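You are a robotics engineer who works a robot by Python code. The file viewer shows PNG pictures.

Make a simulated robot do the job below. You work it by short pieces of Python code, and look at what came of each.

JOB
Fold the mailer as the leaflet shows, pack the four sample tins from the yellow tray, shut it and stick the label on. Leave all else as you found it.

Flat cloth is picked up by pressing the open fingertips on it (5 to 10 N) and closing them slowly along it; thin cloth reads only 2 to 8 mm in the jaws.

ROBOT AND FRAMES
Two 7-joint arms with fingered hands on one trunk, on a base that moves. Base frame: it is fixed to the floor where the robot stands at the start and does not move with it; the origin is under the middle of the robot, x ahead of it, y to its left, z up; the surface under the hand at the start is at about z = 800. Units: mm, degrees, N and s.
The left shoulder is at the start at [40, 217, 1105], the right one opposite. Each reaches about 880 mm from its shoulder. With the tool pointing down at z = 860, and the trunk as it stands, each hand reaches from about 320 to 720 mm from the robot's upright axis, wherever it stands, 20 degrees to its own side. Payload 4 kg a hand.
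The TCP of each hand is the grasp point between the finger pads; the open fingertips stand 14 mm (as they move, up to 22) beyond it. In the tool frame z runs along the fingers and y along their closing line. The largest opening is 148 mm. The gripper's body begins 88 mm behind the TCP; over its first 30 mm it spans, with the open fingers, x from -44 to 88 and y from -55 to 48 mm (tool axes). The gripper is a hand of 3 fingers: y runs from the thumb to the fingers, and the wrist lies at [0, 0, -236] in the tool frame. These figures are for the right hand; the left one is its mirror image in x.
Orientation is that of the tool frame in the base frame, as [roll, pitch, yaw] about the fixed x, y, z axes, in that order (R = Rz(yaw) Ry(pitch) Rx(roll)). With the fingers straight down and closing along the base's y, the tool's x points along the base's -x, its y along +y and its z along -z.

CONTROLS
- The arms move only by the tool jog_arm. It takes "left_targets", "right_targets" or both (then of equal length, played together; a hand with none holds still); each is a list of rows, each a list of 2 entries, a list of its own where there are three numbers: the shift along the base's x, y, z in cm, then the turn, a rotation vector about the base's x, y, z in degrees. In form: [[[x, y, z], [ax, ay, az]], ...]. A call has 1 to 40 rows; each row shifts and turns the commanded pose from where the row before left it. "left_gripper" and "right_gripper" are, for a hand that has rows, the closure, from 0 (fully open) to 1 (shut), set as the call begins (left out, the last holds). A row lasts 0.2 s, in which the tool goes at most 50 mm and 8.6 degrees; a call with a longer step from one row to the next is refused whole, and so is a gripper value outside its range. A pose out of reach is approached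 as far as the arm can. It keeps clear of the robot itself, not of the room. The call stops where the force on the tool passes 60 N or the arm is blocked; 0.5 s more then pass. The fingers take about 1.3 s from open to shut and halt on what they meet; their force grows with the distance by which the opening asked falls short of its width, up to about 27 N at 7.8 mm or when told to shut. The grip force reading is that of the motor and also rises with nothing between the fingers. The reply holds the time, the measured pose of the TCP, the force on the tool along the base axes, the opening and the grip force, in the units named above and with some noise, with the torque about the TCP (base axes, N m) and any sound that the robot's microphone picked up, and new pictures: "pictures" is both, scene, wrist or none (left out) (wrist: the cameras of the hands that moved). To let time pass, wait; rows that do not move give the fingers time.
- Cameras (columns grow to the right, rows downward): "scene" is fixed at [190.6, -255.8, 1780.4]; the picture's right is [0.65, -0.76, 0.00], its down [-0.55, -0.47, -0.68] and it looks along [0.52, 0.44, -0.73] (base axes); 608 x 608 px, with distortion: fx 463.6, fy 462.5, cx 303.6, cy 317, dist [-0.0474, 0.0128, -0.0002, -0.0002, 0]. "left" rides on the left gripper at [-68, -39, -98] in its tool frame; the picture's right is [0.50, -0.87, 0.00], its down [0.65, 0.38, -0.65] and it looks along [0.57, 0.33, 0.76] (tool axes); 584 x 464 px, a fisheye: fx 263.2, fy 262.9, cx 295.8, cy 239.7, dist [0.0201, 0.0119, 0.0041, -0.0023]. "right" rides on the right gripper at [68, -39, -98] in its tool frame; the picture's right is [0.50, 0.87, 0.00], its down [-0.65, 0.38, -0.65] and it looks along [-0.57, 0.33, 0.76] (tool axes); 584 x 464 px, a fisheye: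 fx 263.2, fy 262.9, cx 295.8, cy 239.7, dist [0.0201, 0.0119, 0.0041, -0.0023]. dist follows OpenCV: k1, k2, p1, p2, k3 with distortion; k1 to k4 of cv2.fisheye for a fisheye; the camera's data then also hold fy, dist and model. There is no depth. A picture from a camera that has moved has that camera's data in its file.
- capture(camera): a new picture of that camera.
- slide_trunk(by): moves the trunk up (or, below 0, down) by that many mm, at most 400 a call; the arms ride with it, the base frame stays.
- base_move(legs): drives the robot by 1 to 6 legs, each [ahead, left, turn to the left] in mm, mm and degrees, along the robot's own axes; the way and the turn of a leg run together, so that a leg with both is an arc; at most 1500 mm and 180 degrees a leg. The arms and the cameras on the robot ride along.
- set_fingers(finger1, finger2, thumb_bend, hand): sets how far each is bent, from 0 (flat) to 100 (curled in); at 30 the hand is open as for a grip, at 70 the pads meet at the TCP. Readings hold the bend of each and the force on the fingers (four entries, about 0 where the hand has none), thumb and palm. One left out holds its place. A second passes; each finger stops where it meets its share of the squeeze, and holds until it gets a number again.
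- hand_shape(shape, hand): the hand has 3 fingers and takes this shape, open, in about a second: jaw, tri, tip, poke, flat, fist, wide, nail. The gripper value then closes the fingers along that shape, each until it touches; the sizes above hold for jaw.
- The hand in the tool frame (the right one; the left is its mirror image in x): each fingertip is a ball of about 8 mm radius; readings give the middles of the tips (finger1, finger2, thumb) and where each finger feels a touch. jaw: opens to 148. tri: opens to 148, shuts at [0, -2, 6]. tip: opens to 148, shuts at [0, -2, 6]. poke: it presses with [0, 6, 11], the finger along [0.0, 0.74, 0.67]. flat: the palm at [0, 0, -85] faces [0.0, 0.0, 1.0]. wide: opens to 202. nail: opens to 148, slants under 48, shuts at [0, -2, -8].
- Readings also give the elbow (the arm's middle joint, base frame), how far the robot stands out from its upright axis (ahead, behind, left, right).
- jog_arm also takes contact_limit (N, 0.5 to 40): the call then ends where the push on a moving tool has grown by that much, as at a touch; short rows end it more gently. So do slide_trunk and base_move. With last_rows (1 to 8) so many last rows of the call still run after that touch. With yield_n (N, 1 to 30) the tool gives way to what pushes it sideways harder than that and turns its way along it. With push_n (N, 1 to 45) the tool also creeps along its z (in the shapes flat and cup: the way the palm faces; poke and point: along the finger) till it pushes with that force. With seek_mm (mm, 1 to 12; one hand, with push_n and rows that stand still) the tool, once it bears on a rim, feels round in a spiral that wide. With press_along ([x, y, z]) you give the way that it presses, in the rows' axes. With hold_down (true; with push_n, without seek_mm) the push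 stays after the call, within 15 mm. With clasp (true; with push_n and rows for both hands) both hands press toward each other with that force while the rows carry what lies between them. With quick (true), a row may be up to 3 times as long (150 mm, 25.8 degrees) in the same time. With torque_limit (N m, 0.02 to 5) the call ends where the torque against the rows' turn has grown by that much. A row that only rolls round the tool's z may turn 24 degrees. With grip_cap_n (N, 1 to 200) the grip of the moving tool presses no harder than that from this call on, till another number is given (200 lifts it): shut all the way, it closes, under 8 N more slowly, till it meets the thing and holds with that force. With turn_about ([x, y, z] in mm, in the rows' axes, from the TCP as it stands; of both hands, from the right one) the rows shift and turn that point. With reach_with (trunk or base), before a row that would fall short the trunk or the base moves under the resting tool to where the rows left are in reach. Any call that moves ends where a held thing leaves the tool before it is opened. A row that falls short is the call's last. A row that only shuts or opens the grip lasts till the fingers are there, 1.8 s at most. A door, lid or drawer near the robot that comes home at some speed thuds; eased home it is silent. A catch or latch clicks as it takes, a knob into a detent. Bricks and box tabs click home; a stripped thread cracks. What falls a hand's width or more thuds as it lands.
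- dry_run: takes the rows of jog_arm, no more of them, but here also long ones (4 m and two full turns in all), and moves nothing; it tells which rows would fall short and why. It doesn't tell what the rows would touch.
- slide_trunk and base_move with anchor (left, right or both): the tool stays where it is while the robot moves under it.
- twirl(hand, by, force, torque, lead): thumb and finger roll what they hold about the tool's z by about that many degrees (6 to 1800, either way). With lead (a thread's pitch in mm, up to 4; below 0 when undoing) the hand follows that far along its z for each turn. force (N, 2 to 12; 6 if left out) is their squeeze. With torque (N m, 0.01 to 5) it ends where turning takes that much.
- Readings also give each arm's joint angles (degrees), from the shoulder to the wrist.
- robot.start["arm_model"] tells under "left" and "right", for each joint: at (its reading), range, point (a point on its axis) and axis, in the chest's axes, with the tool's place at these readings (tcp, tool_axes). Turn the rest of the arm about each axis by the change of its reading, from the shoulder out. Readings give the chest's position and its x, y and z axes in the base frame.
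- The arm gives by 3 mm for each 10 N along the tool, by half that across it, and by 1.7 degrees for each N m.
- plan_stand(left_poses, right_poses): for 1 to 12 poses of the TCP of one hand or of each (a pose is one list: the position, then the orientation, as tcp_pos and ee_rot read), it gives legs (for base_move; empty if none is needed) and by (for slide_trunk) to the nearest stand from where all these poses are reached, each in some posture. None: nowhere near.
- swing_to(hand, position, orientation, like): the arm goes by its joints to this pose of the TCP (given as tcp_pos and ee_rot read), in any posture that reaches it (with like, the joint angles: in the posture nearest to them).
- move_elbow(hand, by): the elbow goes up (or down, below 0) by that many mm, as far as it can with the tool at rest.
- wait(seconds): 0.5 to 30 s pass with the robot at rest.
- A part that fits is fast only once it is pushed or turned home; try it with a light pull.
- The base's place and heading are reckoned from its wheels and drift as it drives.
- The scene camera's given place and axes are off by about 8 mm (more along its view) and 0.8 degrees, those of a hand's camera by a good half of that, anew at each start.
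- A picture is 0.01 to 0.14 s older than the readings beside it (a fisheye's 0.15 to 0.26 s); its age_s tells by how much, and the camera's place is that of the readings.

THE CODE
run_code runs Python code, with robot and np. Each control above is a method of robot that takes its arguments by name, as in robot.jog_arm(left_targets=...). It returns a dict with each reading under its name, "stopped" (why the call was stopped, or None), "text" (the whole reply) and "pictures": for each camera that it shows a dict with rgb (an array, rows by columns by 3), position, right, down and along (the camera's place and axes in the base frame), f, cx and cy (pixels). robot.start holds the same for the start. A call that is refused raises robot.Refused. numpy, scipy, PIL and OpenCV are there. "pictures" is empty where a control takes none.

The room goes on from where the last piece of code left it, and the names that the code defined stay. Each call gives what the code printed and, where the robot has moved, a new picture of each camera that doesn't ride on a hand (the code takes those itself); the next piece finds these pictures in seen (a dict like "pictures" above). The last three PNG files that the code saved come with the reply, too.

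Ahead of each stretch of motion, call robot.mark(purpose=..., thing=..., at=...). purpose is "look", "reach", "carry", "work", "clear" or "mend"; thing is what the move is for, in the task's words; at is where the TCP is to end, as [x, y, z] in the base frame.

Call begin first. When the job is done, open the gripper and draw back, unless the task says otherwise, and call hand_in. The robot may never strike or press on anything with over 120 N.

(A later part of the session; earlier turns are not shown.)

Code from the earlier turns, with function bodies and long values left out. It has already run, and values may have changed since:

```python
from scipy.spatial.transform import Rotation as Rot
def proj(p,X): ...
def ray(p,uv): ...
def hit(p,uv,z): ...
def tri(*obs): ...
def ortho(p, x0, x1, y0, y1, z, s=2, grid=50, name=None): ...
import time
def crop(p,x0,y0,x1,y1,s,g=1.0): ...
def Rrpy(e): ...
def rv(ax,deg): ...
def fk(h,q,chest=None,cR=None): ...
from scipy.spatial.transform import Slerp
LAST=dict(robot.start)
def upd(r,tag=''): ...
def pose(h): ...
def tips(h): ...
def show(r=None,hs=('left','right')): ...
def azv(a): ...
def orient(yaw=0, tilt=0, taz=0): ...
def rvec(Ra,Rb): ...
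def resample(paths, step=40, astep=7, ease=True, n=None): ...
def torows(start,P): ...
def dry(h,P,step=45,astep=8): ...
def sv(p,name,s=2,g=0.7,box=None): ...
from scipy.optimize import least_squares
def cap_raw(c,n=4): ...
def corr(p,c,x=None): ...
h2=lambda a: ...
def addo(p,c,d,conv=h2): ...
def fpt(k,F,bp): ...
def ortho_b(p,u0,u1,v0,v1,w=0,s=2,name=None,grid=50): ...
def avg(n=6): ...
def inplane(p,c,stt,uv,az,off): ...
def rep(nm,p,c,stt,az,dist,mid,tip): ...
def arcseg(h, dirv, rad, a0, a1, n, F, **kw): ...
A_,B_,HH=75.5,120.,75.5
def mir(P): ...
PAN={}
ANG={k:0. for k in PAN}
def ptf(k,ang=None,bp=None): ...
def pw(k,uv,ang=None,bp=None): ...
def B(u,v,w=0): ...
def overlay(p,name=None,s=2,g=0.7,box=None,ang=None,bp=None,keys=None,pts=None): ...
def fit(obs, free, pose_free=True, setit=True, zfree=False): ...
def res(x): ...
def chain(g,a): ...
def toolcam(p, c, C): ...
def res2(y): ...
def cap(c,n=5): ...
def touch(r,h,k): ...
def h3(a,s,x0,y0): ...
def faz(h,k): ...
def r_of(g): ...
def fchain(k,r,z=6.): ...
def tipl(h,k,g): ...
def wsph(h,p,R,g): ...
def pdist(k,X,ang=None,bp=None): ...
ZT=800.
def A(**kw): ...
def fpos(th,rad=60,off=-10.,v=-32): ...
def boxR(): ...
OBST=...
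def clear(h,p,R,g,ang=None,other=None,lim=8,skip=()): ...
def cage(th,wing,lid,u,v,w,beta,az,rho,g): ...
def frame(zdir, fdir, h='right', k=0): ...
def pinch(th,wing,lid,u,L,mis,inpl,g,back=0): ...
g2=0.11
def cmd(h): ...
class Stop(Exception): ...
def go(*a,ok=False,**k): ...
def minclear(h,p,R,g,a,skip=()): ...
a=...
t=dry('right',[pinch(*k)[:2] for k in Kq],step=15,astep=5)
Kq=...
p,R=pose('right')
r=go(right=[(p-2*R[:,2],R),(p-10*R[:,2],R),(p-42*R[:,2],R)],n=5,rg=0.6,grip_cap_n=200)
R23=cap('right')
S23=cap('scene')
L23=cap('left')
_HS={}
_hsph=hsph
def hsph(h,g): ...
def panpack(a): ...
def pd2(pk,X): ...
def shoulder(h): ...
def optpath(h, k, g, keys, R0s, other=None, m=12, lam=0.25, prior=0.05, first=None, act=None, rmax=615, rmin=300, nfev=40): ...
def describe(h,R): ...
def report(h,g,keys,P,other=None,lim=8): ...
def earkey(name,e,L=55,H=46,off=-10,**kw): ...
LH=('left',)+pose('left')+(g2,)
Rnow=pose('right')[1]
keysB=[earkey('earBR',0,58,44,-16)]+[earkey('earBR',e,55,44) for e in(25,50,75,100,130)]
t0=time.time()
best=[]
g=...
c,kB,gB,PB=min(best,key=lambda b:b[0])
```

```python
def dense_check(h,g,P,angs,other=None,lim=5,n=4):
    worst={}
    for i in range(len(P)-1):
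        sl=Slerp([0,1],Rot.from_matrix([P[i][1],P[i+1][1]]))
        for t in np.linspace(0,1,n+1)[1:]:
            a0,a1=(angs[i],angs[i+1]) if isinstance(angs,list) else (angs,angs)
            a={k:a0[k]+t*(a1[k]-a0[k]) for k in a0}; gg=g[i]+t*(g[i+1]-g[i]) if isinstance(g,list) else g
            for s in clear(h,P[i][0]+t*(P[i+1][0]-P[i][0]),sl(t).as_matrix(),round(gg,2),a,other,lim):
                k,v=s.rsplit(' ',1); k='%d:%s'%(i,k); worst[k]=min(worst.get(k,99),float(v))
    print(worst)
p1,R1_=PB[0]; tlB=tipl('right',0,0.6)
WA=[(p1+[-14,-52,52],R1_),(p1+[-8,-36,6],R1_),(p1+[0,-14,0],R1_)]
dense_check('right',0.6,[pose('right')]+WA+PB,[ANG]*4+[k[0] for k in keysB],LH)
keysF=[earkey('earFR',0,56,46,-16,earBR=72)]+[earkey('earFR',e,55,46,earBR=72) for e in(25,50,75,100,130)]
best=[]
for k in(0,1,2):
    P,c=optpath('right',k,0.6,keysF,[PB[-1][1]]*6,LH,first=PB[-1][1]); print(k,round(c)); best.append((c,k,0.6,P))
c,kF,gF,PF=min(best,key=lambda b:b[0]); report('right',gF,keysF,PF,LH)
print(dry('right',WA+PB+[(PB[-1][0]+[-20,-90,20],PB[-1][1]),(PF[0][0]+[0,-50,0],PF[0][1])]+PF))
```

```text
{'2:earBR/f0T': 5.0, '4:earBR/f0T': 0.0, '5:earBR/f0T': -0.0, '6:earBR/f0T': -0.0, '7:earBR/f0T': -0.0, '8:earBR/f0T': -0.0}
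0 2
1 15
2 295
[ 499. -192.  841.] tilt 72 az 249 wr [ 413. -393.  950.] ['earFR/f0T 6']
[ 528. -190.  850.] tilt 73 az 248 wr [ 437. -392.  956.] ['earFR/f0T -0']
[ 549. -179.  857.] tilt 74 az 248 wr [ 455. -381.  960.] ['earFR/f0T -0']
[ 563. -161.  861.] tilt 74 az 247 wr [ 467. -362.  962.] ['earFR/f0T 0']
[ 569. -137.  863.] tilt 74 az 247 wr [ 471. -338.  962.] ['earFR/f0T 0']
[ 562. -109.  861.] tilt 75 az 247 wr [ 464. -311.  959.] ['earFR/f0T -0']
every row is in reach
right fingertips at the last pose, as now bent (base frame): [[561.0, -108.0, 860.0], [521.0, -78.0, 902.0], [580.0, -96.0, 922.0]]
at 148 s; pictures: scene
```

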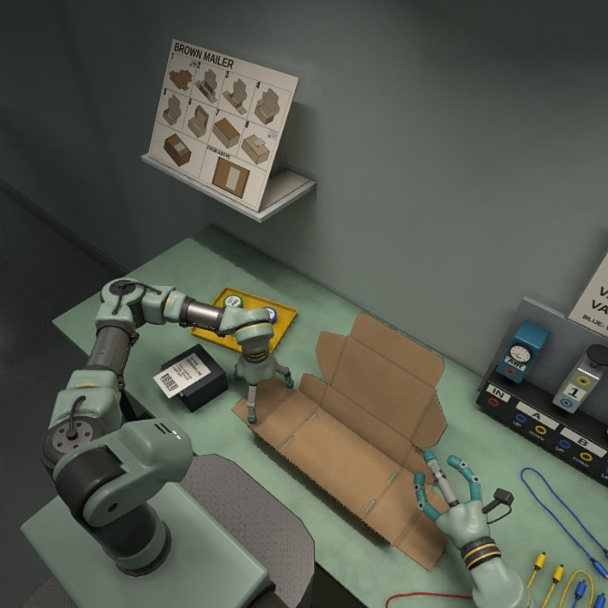

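```python
keysB=[earkey('earBR',0,58,44,-16)]+[earkey('earBR',e,55,44) for e in(25,50,75,100,122,142)]
PB,c=optpath('right',0,0.6,keysB,[q[1] for q in PB]+[PB[-1][1]],LH); report('right',0.6,keysB,PB,LH)
robot.mark(purpose='reach',thing='back right ear',at=PB[0][0].round().tolist())
r=go(right=WA+PB[:1],step=30,ease=True); show(r,['right'])
robot.mark(purpose='work',thing='fold the back right ear in',at=PB[-1][0].round().tolist())
r=go(right=PB[1:],step=14,still=3); show(r,['right']); touch(r,'right',0)
ANG['earBR']=140
R24=cap('right',3); S24=cap('scene',3); overlay(R24,'r.png'); overlay(S24,'s.png',3,0.8,(200,270,540,590))
```

```text
[ 711. -197.  836.] tilt 85 az 246 wr [ 591. -405.  885.] ['earBR/f0T 6']
[ 684. -193.  848.] tilt 86 az 246 wr [ 563. -401.  895.] ['earBR/f0T 0']
[ 664. -181.  856.] tilt 85 az 245 wr [ 544. -389.  907.] ['earBR/f0T -0']
[ 651. -162.  862.] tilt 84 az 245 wr [ 531. -369.  916.] ['earBR/f0T -0']
[ 646. -138.  864.] tilt 84 az 245 wr [ 526. -344.  921.] ['earBR/f0T 0']
[ 650. -117.  863.] tilt 83 az 245 wr [ 530. -323.  922.] ['earBR/f0T -0']
[ 660. -101.  859.] tilt 83 az 245 wr [ 540. -306.  919.] ['earBR/f0T 0']
stopped: None | clock 150.8
right p [687.9, -190.4, 865.5] rot [-95.3, 20.8, -26.3] F [0.3, -0.6, 0.1] T [0.01, 0.03, 0.0] w 58.7 gf 0.1 ff [0.2, 0.0, 0.0, 0.0, 0.0, 0.0]
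   tips [[711.1, -198.3, 835.5], [657.6, -169.8, 858.8], [703.7, -187.7, 899.7]] q [21.6, 53.8, -31.3, 99.7, -54.9, 46.6, -73.7] bend [54.0, 54.0, 54.0]
   > left_still pressing with: 28
   > left_touch: [[-69.7, 36.1, 14.3], [67.7, 41.8, 12.6], [2.0, -76.5, 11.1]]
   > right joints allow a turn about the tool's z of: [330.0, -100.0]
stopped: None | clock 154.0
right p [638.6, -93.9, 890.4] rot [-97.6, 24.9, -28.2] F [-0.3, -0.1, 0.1] T [-0.04, 0.0, -0.01] w 58.8 gf 0.1 ff [0.6, 0.0, 0.0, 0.0, 0.0, 0.0]
   tips [[658.6, -100.3, 859.7], [608.2, -72.7, 886.2], [657.2, -91.5, 923.2]] q [32.7, 57.7, -53.5, 120.9, -69.2, 16.2, -35.5] bend [54.0, 54.0, 54.0]
   > left_mean force: [0.61, 2.09, 28.88]
   > left_still pressing with: 28
   > left_touch: [[-70.0, 35.6, 14.2], [67.6, 41.1, 14.0], [2.0, -76.9, 11.5]]
   > right_mean force: [-0.6, -0.41, 0.38]
   > right_touch: [[34.2, 14.5, 15.0], -, -]
   > right joints allow a turn about the tool's z of: [340.0, -140.0]
touch [665.99 -93.89 861.16] off [7.37 6.43 1.5 ]
at 154 s; pictures: scene, r.png, s.png
```

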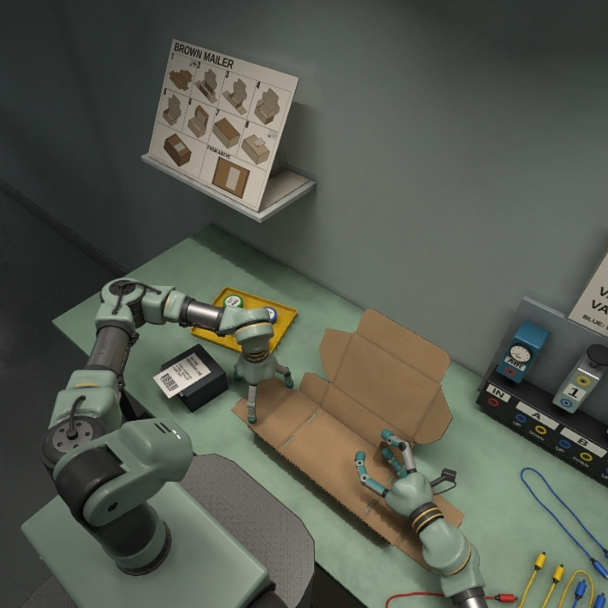

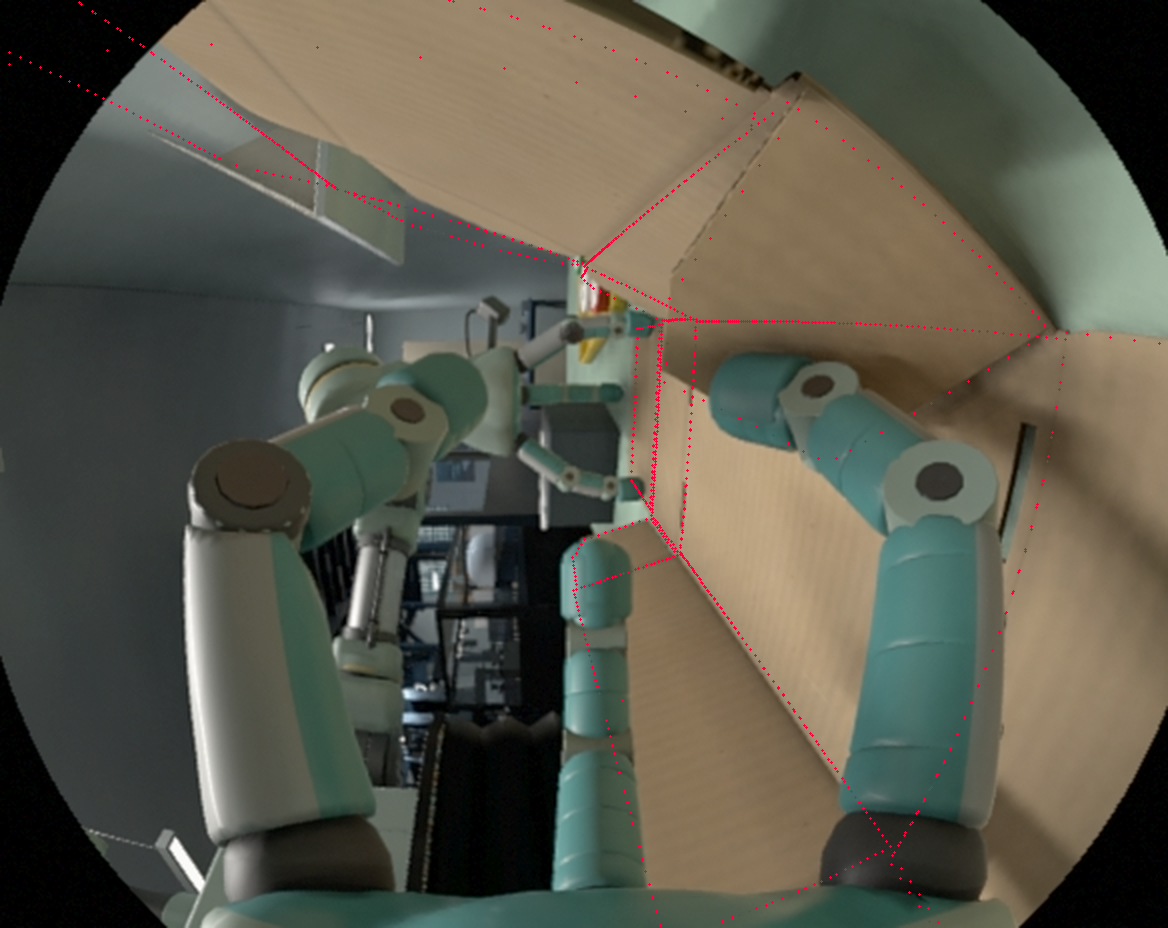

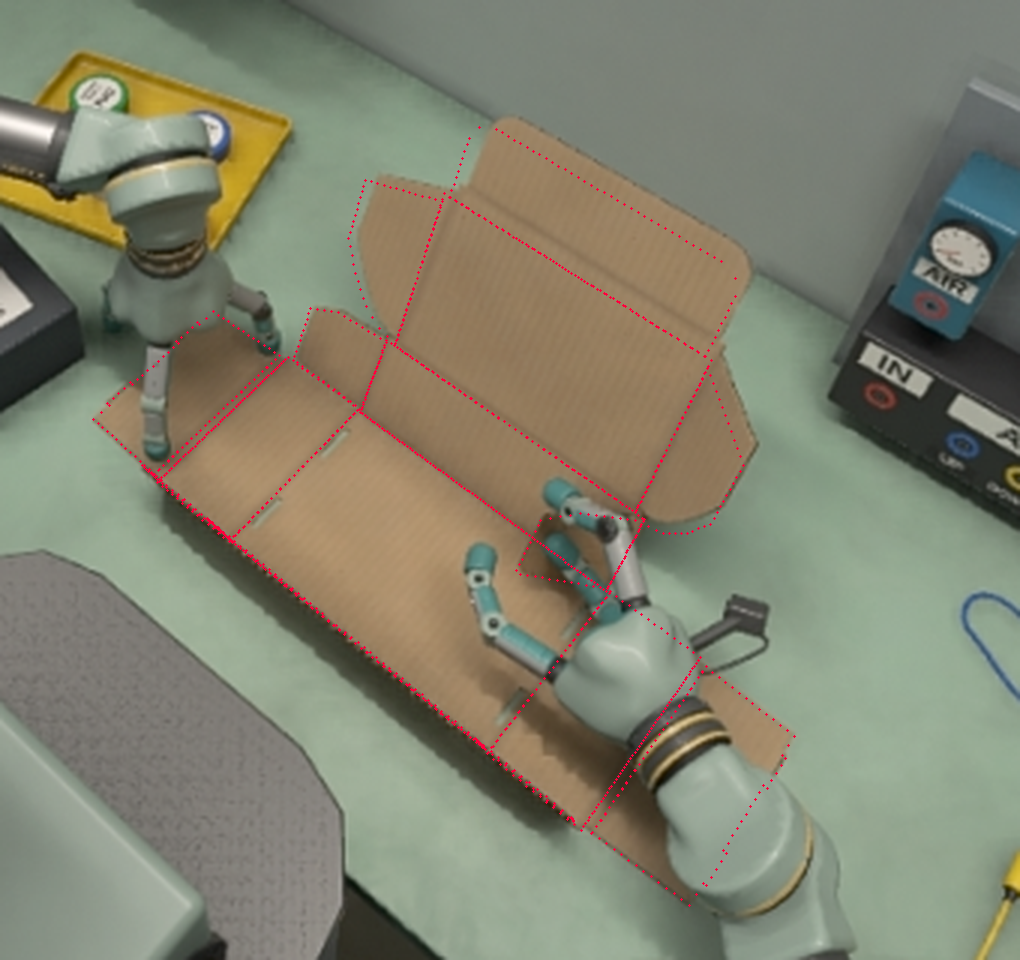

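```python
ANG['earBR']=80
keysF=[earkey('earFR',0,57,44,-16)]+[earkey('earFR',e,55,44) for e in(25,50,75,100,122,142)]
PF,c=optpath('right',0,0.6,keysF,[q[1] for q in PF]+[PF[-1][1]],LH); report('right',0.6,keysF,PF,LH)
Ra,Rb=pose('right')[1],PF[0][1]; sl=Slerp([0,1],Rot.from_matrix([Ra,Rb]))
def tp(q,R,h='right',k=0,g=0.6): return (np.array(q,float)-R@tipl(h,k,g),R)
WB=[tp((640,-125,863),Ra),tp((612,-170,864),sl(0.3).as_matrix()),tp((565,-228,860),sl(0.7).as_matrix()),tp((520,-240,850),Rb),tp((497,-225,842),Rb)]
dense_check('right',0.6,[pose('right')]+WB+PF,[A(earBR=140),A(earBR=95)]+[ANG]*4+[k[0] for k in keysF],LH,lim=7)
print(dry('right',WB+PF))
```

```text
[ 500. -193.  839.] tilt 72 az 249 wr [ 413. -395.  947.] ['earFR/f0T 6']
[ 529. -190.  848.] tilt 73 az 248 wr [ 439. -392.  954.] ['earFR/f0T -0']
[ 549. -179.  855.] tilt 74 az 248 wr [ 456. -381.  958.] ['earFR/f0T -0']
[ 564. -161.  859.] tilt 74 az 248 wr [ 469. -362.  960.] ['earFR/f0T 0']
[ 569. -137.  861.] tilt 74 az 248 wr [ 473. -339.  961.] ['earFR/f0T -0']
[ 566. -116.  860.] tilt 75 az 248 wr [ 470. -319.  958.] ['earFR/f0T 0']
[557. -99. 857.] tilt 75 az 248 wr [ 462. -303.  954.] ['earFR/f0T -0']
{'0:earBR/f0T': -8.0, '0:earBR/f0d': -8.0, '1:earBR/f0T': -8.0, '5:earFR/f0T': 6.0, '6:earFR/f0T': -0.0, '7:earFR/f0T': -0.0, '8:earFR/f0T': -0.0, '9:earFR/f0T': -0.0, '10:earFR/f0T': -0.0, '11:earFR/f0T': -0.0}
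every row is in reach
right fingertips at the last pose, as now bent (base frame): [[557.0, -99.0, 856.0], [516.0, -70.0, 898.0], [576.0, -88.0, 918.0]]
at 154 s; pictures: scene
```

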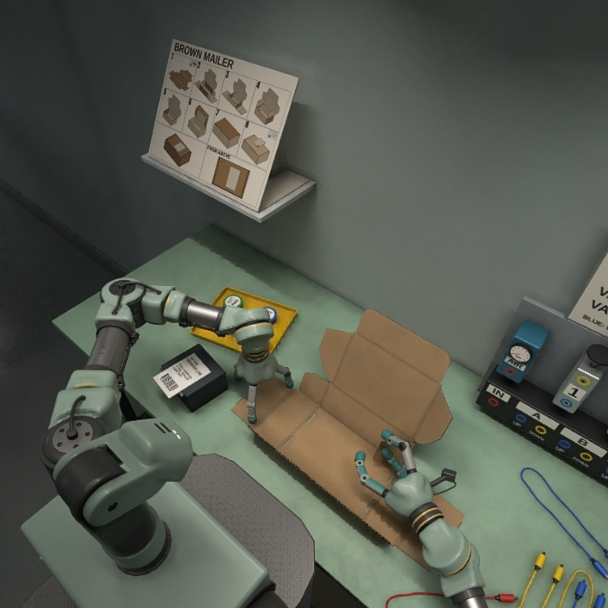

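```python
robot.mark(purpose='reach',thing='front right ear',at=PF[0][0].round().tolist())
r=go(right=WB+PF[:1],step=30); show(r,['right'])
R25=cap('right',3); S25=cap('scene',4); overlay(R25,'r.png'); overlay(S25,'s.png',5,0.8,(330,390,480,560))
```

```text
stopped: None | clock 156.9
right p [494.7, -184.1, 875.3] rot [-114.8, 43.9, -39.0] F [0.5, -0.3, -0.3] T [0.0, 0.0, 0.02] w 58.9 gf 0.0 ff [0.1, 0.1, 0.1, 0.1, 0.1, 0.1]
   tips [[500.7, -191.6, 839.3], [465.3, -162.4, 883.0], [524.9, -181.4, 897.9]] q [-12.8, 86.0, -23.3, 137.0, -26.7, 17.5, -61.3] bend [54.0, 54.0, 54.0]
   > left_still pressing with: 28
   > left_touch: [[-69.5, 36.9, 13.6], [68.0, 41.4, 12.9], [3.0, -77.1, 12.2]]
   > right joints allow a turn about the tool's z of: [240.0, -150.0]
at 157 s; pictures: scene, r.png, s.png
```

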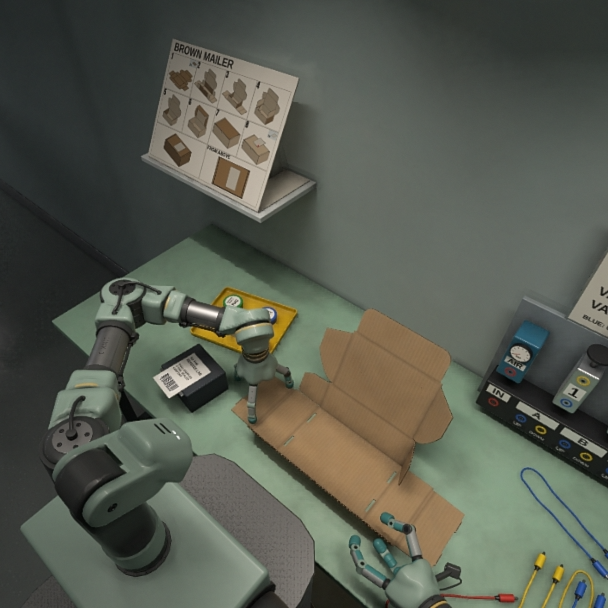

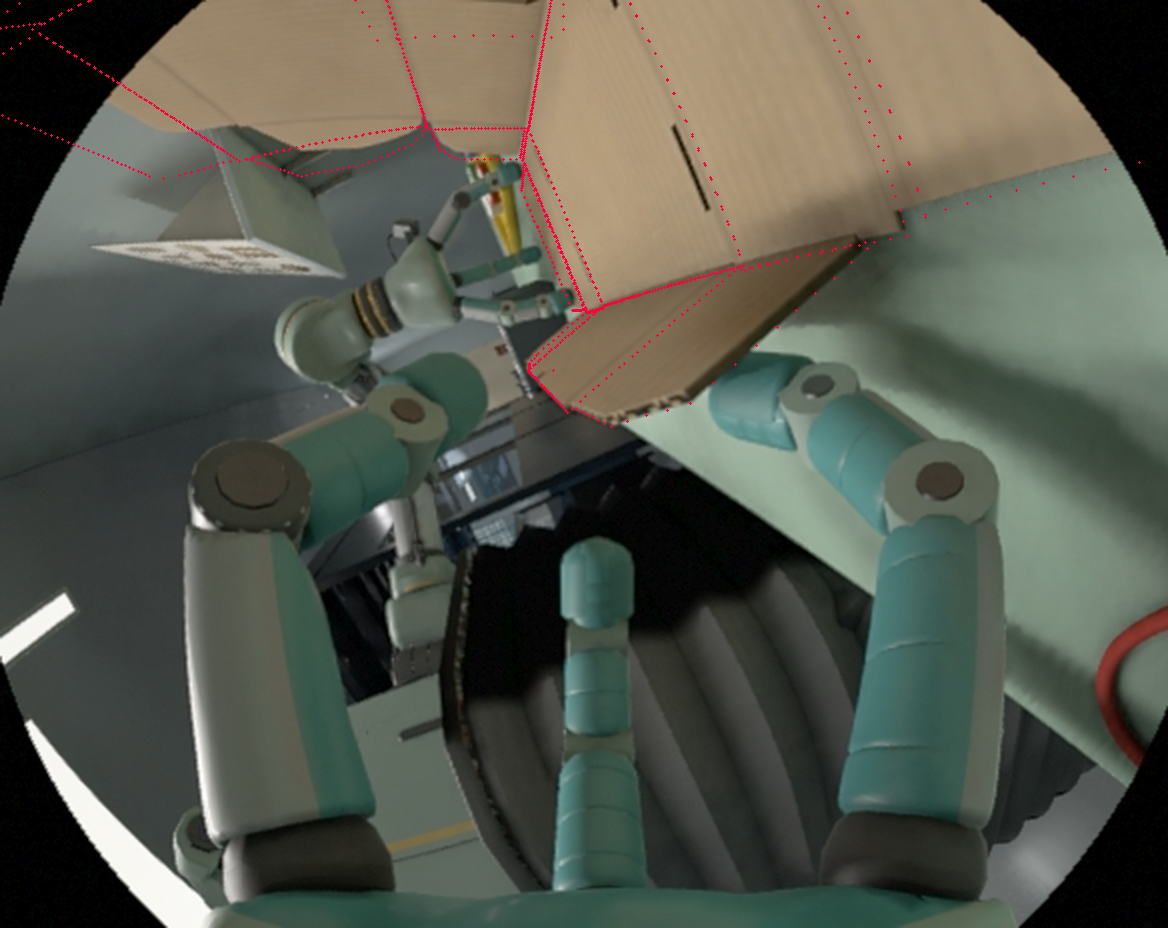

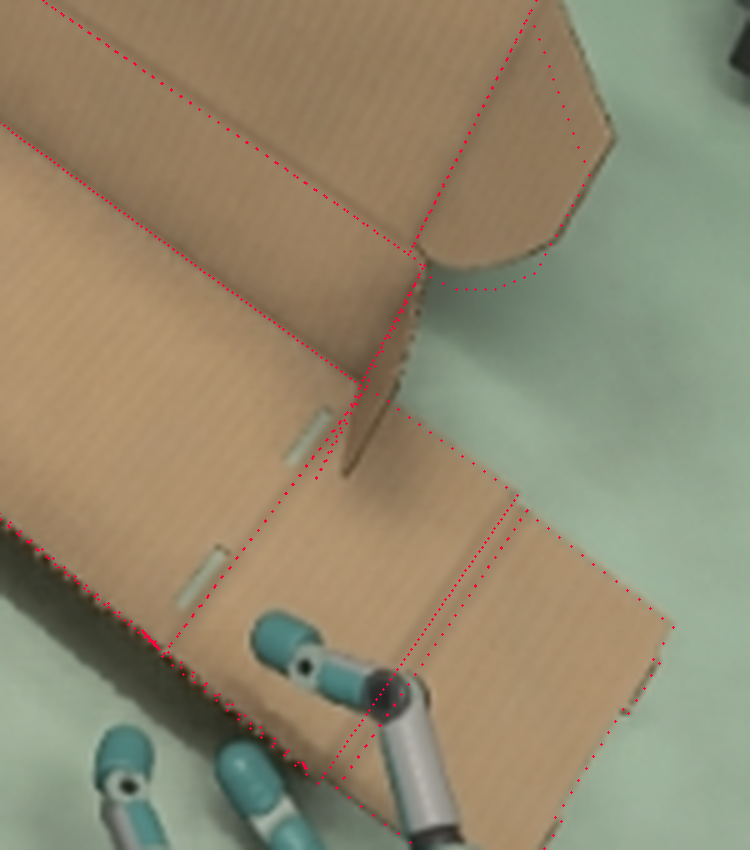

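```python
fit([(S25,'earBR',(82,-190),h3((346,474),5,330,390)),(S25,'earBR',(133.5,-190),h3((399,383),5,330,390)),(S25,'back',(151,-117.5),h3((425,258),5,330,390)),(S25,'wingR',(272,-175),h3((615,135),5,330,390)),(S25,'wingR',(216,-175),h3((557,240),5,330,390)),(R25,'lid',(300,109.5),h2((130,52)))][:5],['back','lid','wingR','earBR'],False)
def wallkey(th,rad=60,v=-92,off=-10):
    a=A(front=th); return (a,pw('front',(-A_-rad,v,off),a),['front'])
keysW=[wallkey(72,58,-92,-15)]+[wallkey(t) for t in(90,108,125,141,156)]
PW,c=optpath('right',0,0.6,keysW,[pose('right')[1]]*6,LH,first=pose('right')[1]); print(c); report('right',0.6,keysW,PW,LH)
dense_check('right',0.6,[pose('right'),(PW[0][0]+[-4,-40,-4],PW[0][1])]+PW,[ANG]*2+[k[0] for k in keysW],LH,lim=7)
for k in keysW: print(clear(*LH,k[0],lim=15,skip=['inL','stripL','outL','disp','tray']))
print(dry('right',PW))
```

```text
BP [607.19 -19.89  -1.   802.  ] {'back': np.float64(60.4), 'lid': np.float64(2.9), 'wingR': np.float64(37.6), 'earBR': np.float64(72.3)} res [0.2 0.1 1.5 0.4 0.4]
26.121785769819173
[ 498. -110.  853.] tilt 73 az 256 wr [ 455. -327.  958.] ['front/f0T 5']
[ 520. -110.  862.] tilt 72 az 252 wr [ 464. -322.  971.] ['front/f0T 0']
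[ 539. -111.  862.] tilt 66 az 249 wr [ 478. -310.  990.] ['front/f0T -0']
[ 556. -111.  857.] tilt 60 az 246 wr [ 491. -292. 1009.] ['front/f0T -0']
[ 570. -111.  848.] tilt 53 az 241 wr [ 499. -270. 1020.] ['front/f0T 0']
[ 581. -111.  836.] tilt 49 az 236 wr [ 503. -250. 1022.] ['front/f0T -0']
{'0:earFR/f0T': 7.0, '1:front/f0T': 5.0, '2:front/f0T': 0.0, '3:front/f0T': -0.0, '4:front/f0T': -0.0, '5:front/f0T': -0.0, '6:front/f0T': -0.0}
['table/f0T 1']
['table/f0T 1']
['earFL/f1m 15', 'table/f0T 1']
['earFL/f1m 14', 'table/f0T 1']
['earFL/f1d 14', 'table/f0T 1']
['earFL/f1T 14', 'table/f0T 1']
every row is in reach
right fingertips at the last pose, as now bent (base frame): [[580.0, -110.0, 836.0], [591.0, -68.0, 883.0], [636.0, -113.0, 869.0]]
at 157 s; pictures: scene
```

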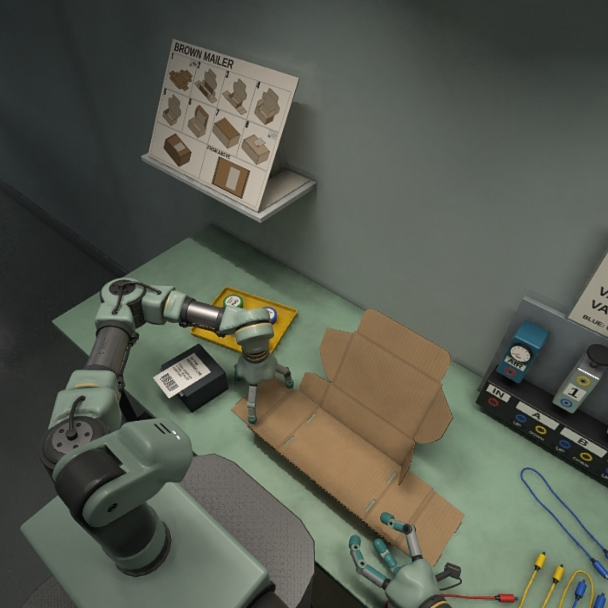

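```python
robot.mark(purpose='work',thing='overbend the front wall so that it stays upright',at=PW[-1][0].round().tolist())
r=go(right=[(PW[0][0]+[-4,-40,-4],PW[0][1])]+PW,step=18,still=2); show(r); touch(r,'right',0)
r=upd(robot.wait(seconds=4)); print(r['right_mean force'])
ANG['front']=153
R26=cap('right',3); S26=cap('scene',4); L26=cap('left',3); overlay(R26,'r.png'); overlay(L26,'l.png'); overlay(S26,'s.png',3,0.8,(200,270,540,590))
```

```text
stopped: None | clock 160.6
left p [617.3, 231.5, 815.1] rot [-180.0, -0.8, -118.5] F [2.2, 0.9, 26.9] T [-0.6, 0.59, 0.44] w 132.1 gf 0.0 ff [4.1, 15.8, 0.0, 0.1, 13.6, 0.0]
   tips [[615.3, 305.3, 808.1], [553.7, 188.7, 811.7], [681.6, 196.8, 808.8]] q [82.6, 49.8, -90.0, 115.4, -128.9, 104.2, 4.6] bend [35.0, 33.0, 34.0]
right p [599.7, -101.1, 869.7] rot [-166.3, 47.1, -104.9] F [-4.6, 0.7, 8.5] T [-0.02, 0.23, -0.03] w 57.4 gf 0.0 ff [9.5, 0.1, 0.1, 0.1, 0.0, 0.0]
   tips [[581.0, -107.4, 843.5], [591.4, -68.3, 885.4], [635.5, -112.9, 871.7]] q [54.3, 56.8, -63.8, 139.0, -141.3, 64.8, 83.4] bend [57.0, 54.0, 54.0]
   > left_mean force: [2.08, 1.96, 27.92]
   > left_still pressing with: 28
   > left_touch: [[-68.2, 38.8, 14.2], [70.2, 42.3, 12.6], [1.9, -76.5, 13.5]]
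   > right_mean force: [-4.91, -1.34, 7.22]
   > right_touch: [[29.1, 14.2, 14.9], -, -]
   > right joints allow a turn about the tool's z of: [140.0, -310.0]
touch [ 588.04 -104.97  836.24] off [ 7.02  2.41 -7.25]
[-3.54, 1.84, 10.04]
at 165 s; pictures: scene, r.png, l.png, s.png
```

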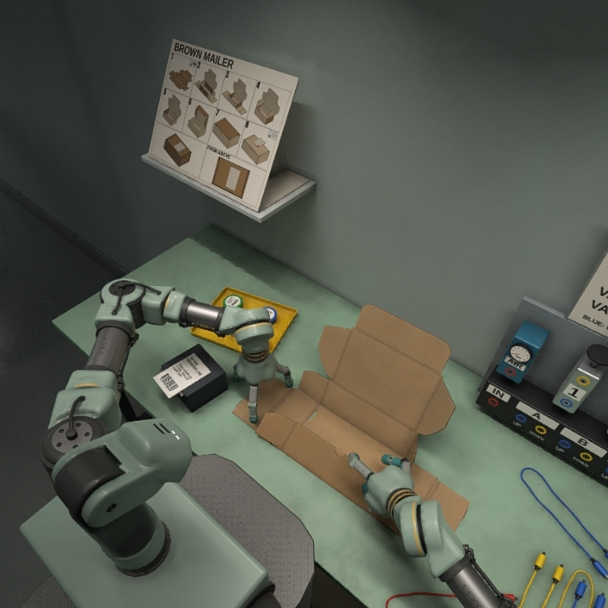

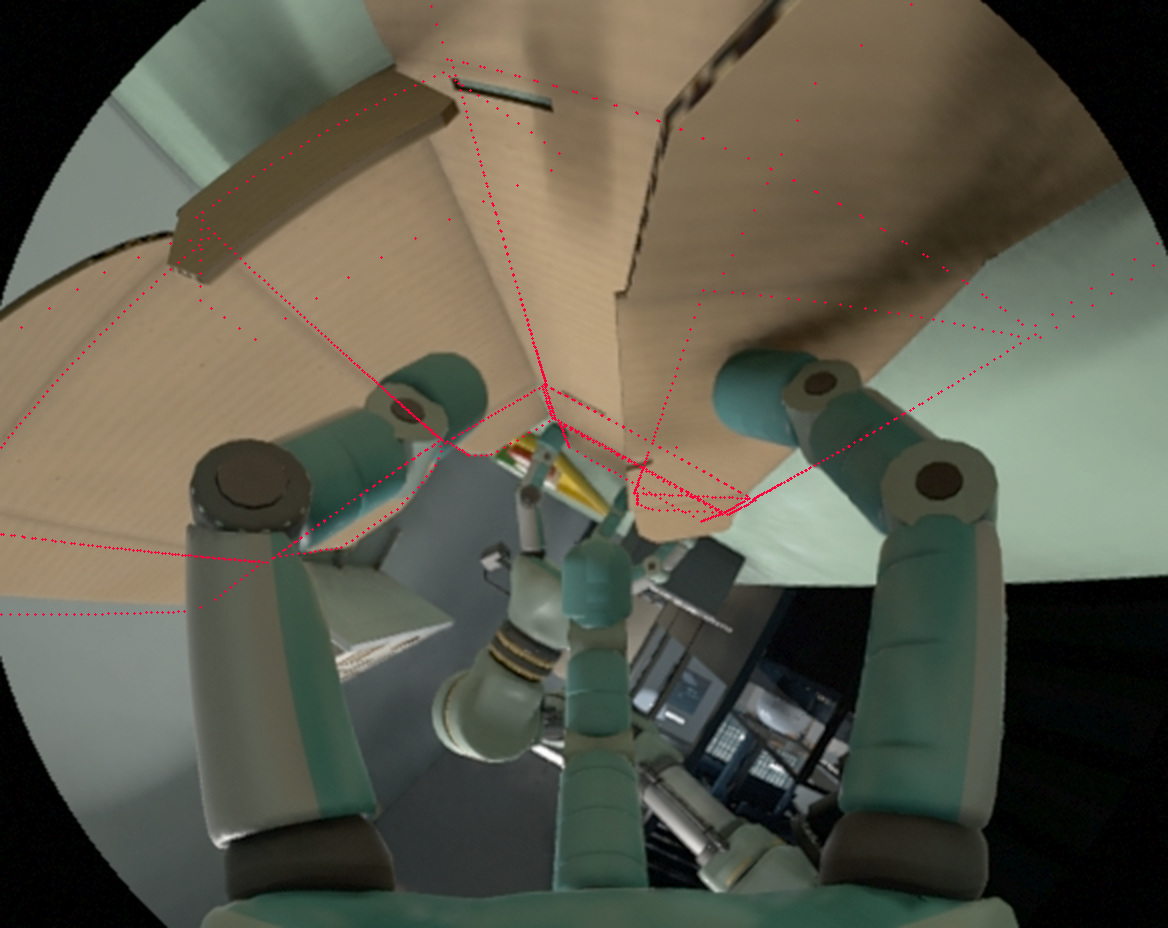

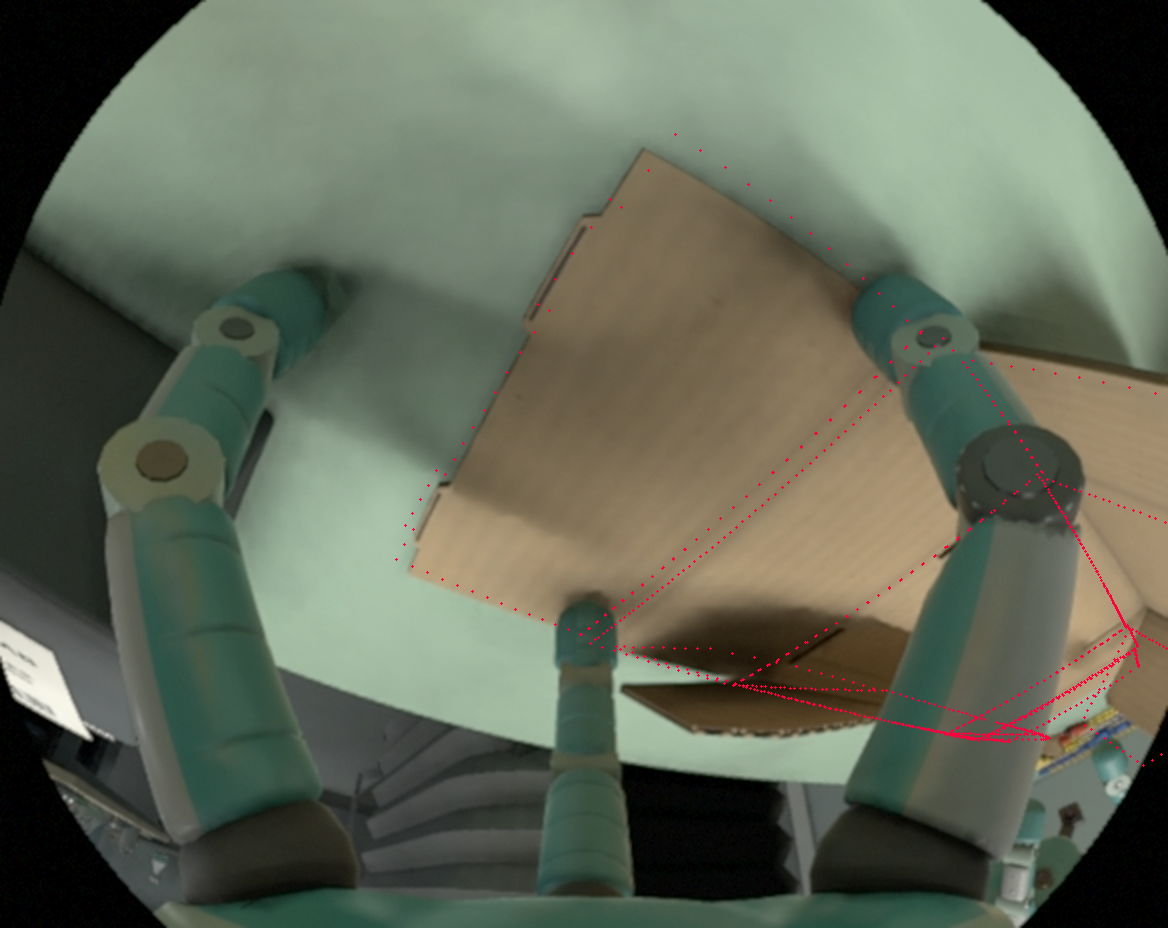

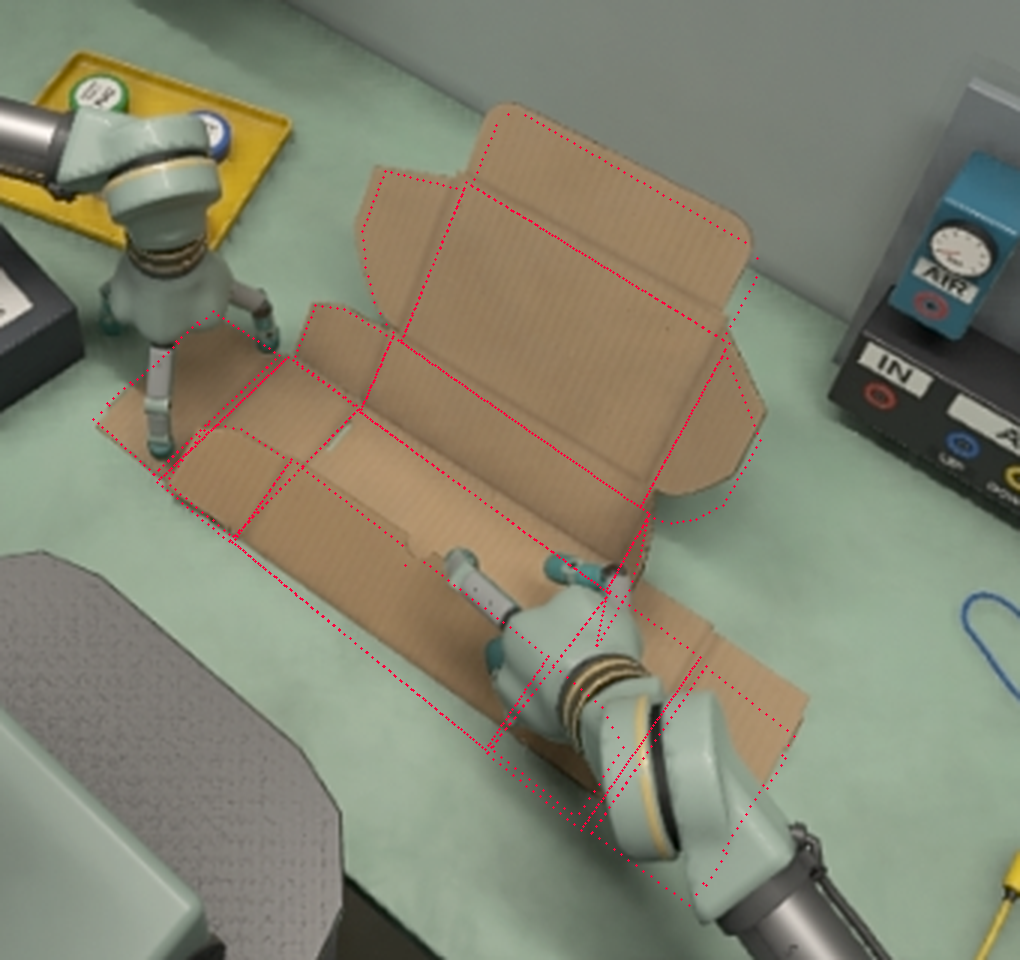

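```python
S27=cap('scene');R27=cap('right');L27=cap('left')
overlay(S27,'a.png',4,0.7,(130,200,420,470),ang=A(front=140));overlay(R27,'b.png',2,ang=A(front=140));overlay(L27,'c.png',2,ang=A(front=140))
```

```text
at 165 s; pictures: a.png, b.png, c.png
```

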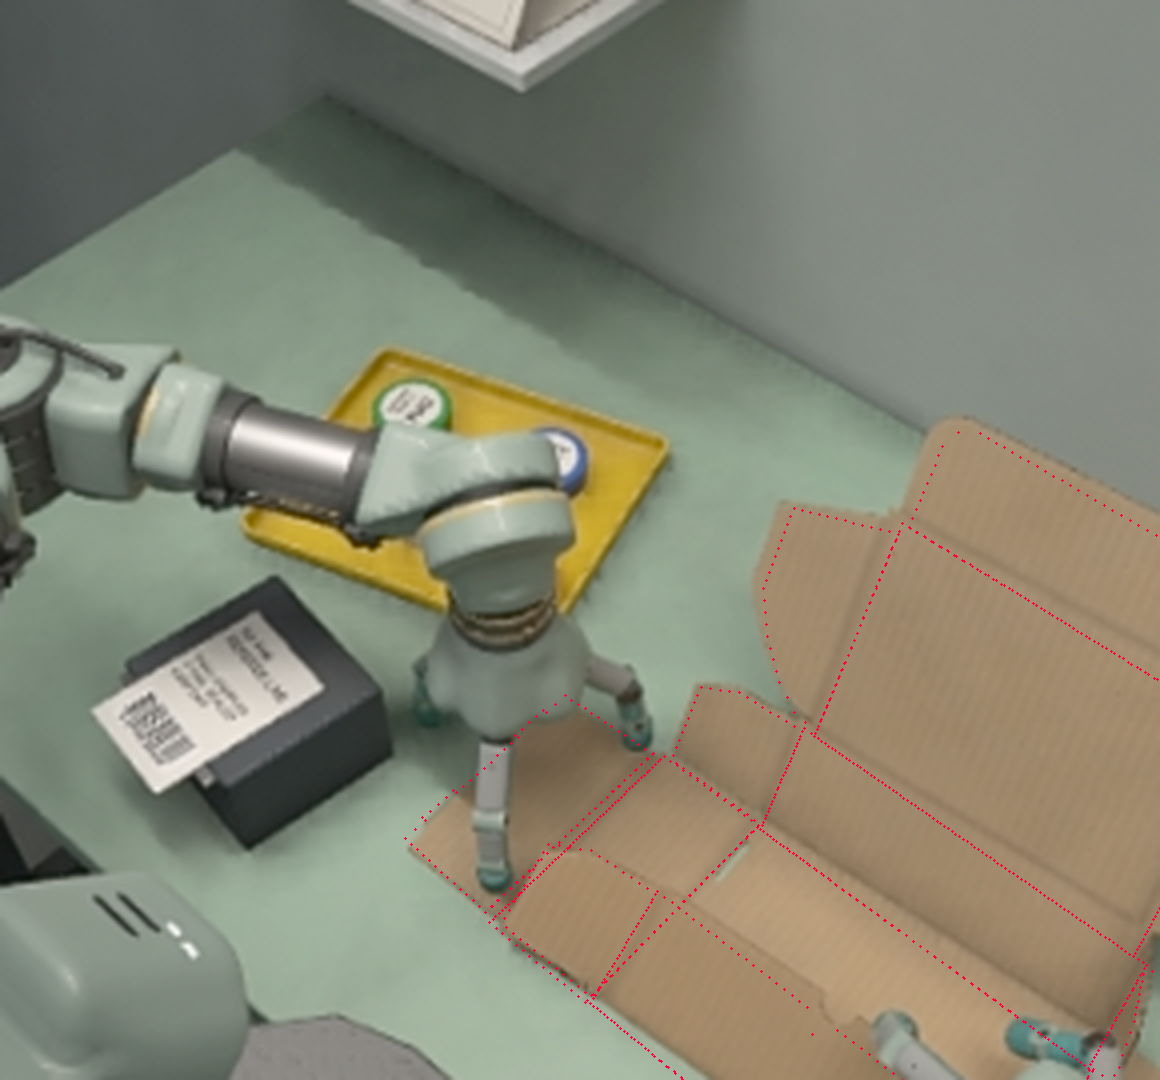

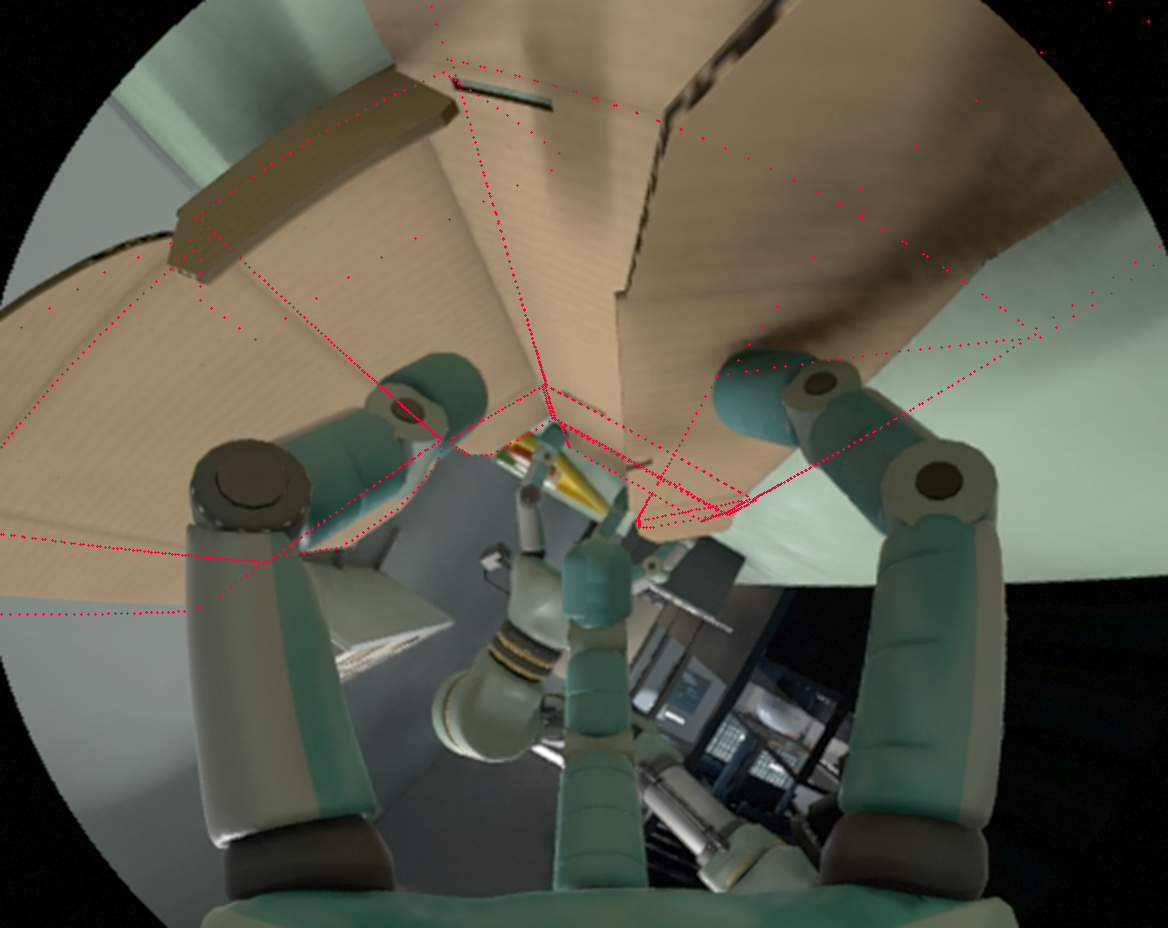

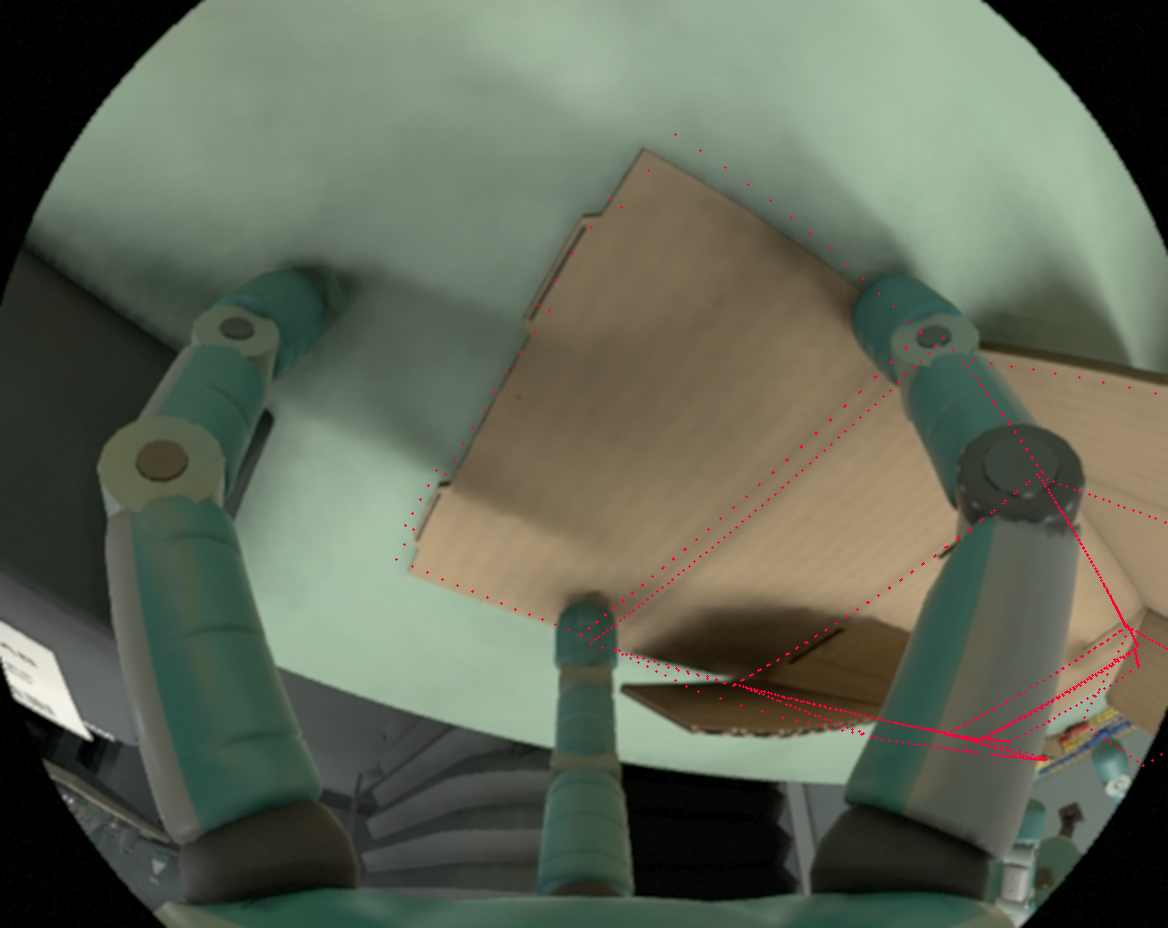

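```python
obs=[(L27,'inL',(70.2,275),h2((644,150))),(L27,'inL',(-70.2,275),h2((410,571))),(L27,'inL',(53,277.5),h2((583,214))),(L27,'inL',(27,277.5),h2((526,318))),
(R27,'base',(53,-114),h2((453,83))),(R27,'base',(27,-114),h2((552,104))),(R27,'earFR',(-146,-165),h2((668,112))),(R27,'front',(-151,-117.5),h2((628,292))),(R27,'front',(-75.5,-117.5),h2((985,262)))]
ANG['front']=140
fit(obs[:6],[],setit=True)
overlay(S27,'a.png',4,0.7,(240,290,530,580));overlay(R27,'b.png',2);overlay(L27,'c.png',2)
```

```text
BP [621.13 -21.     2.9  802.  ] {} res [2.7 1.  1.3 1.7 4.1 4.5]
at 165 s; pictures: a.png, b.png, c.png
```

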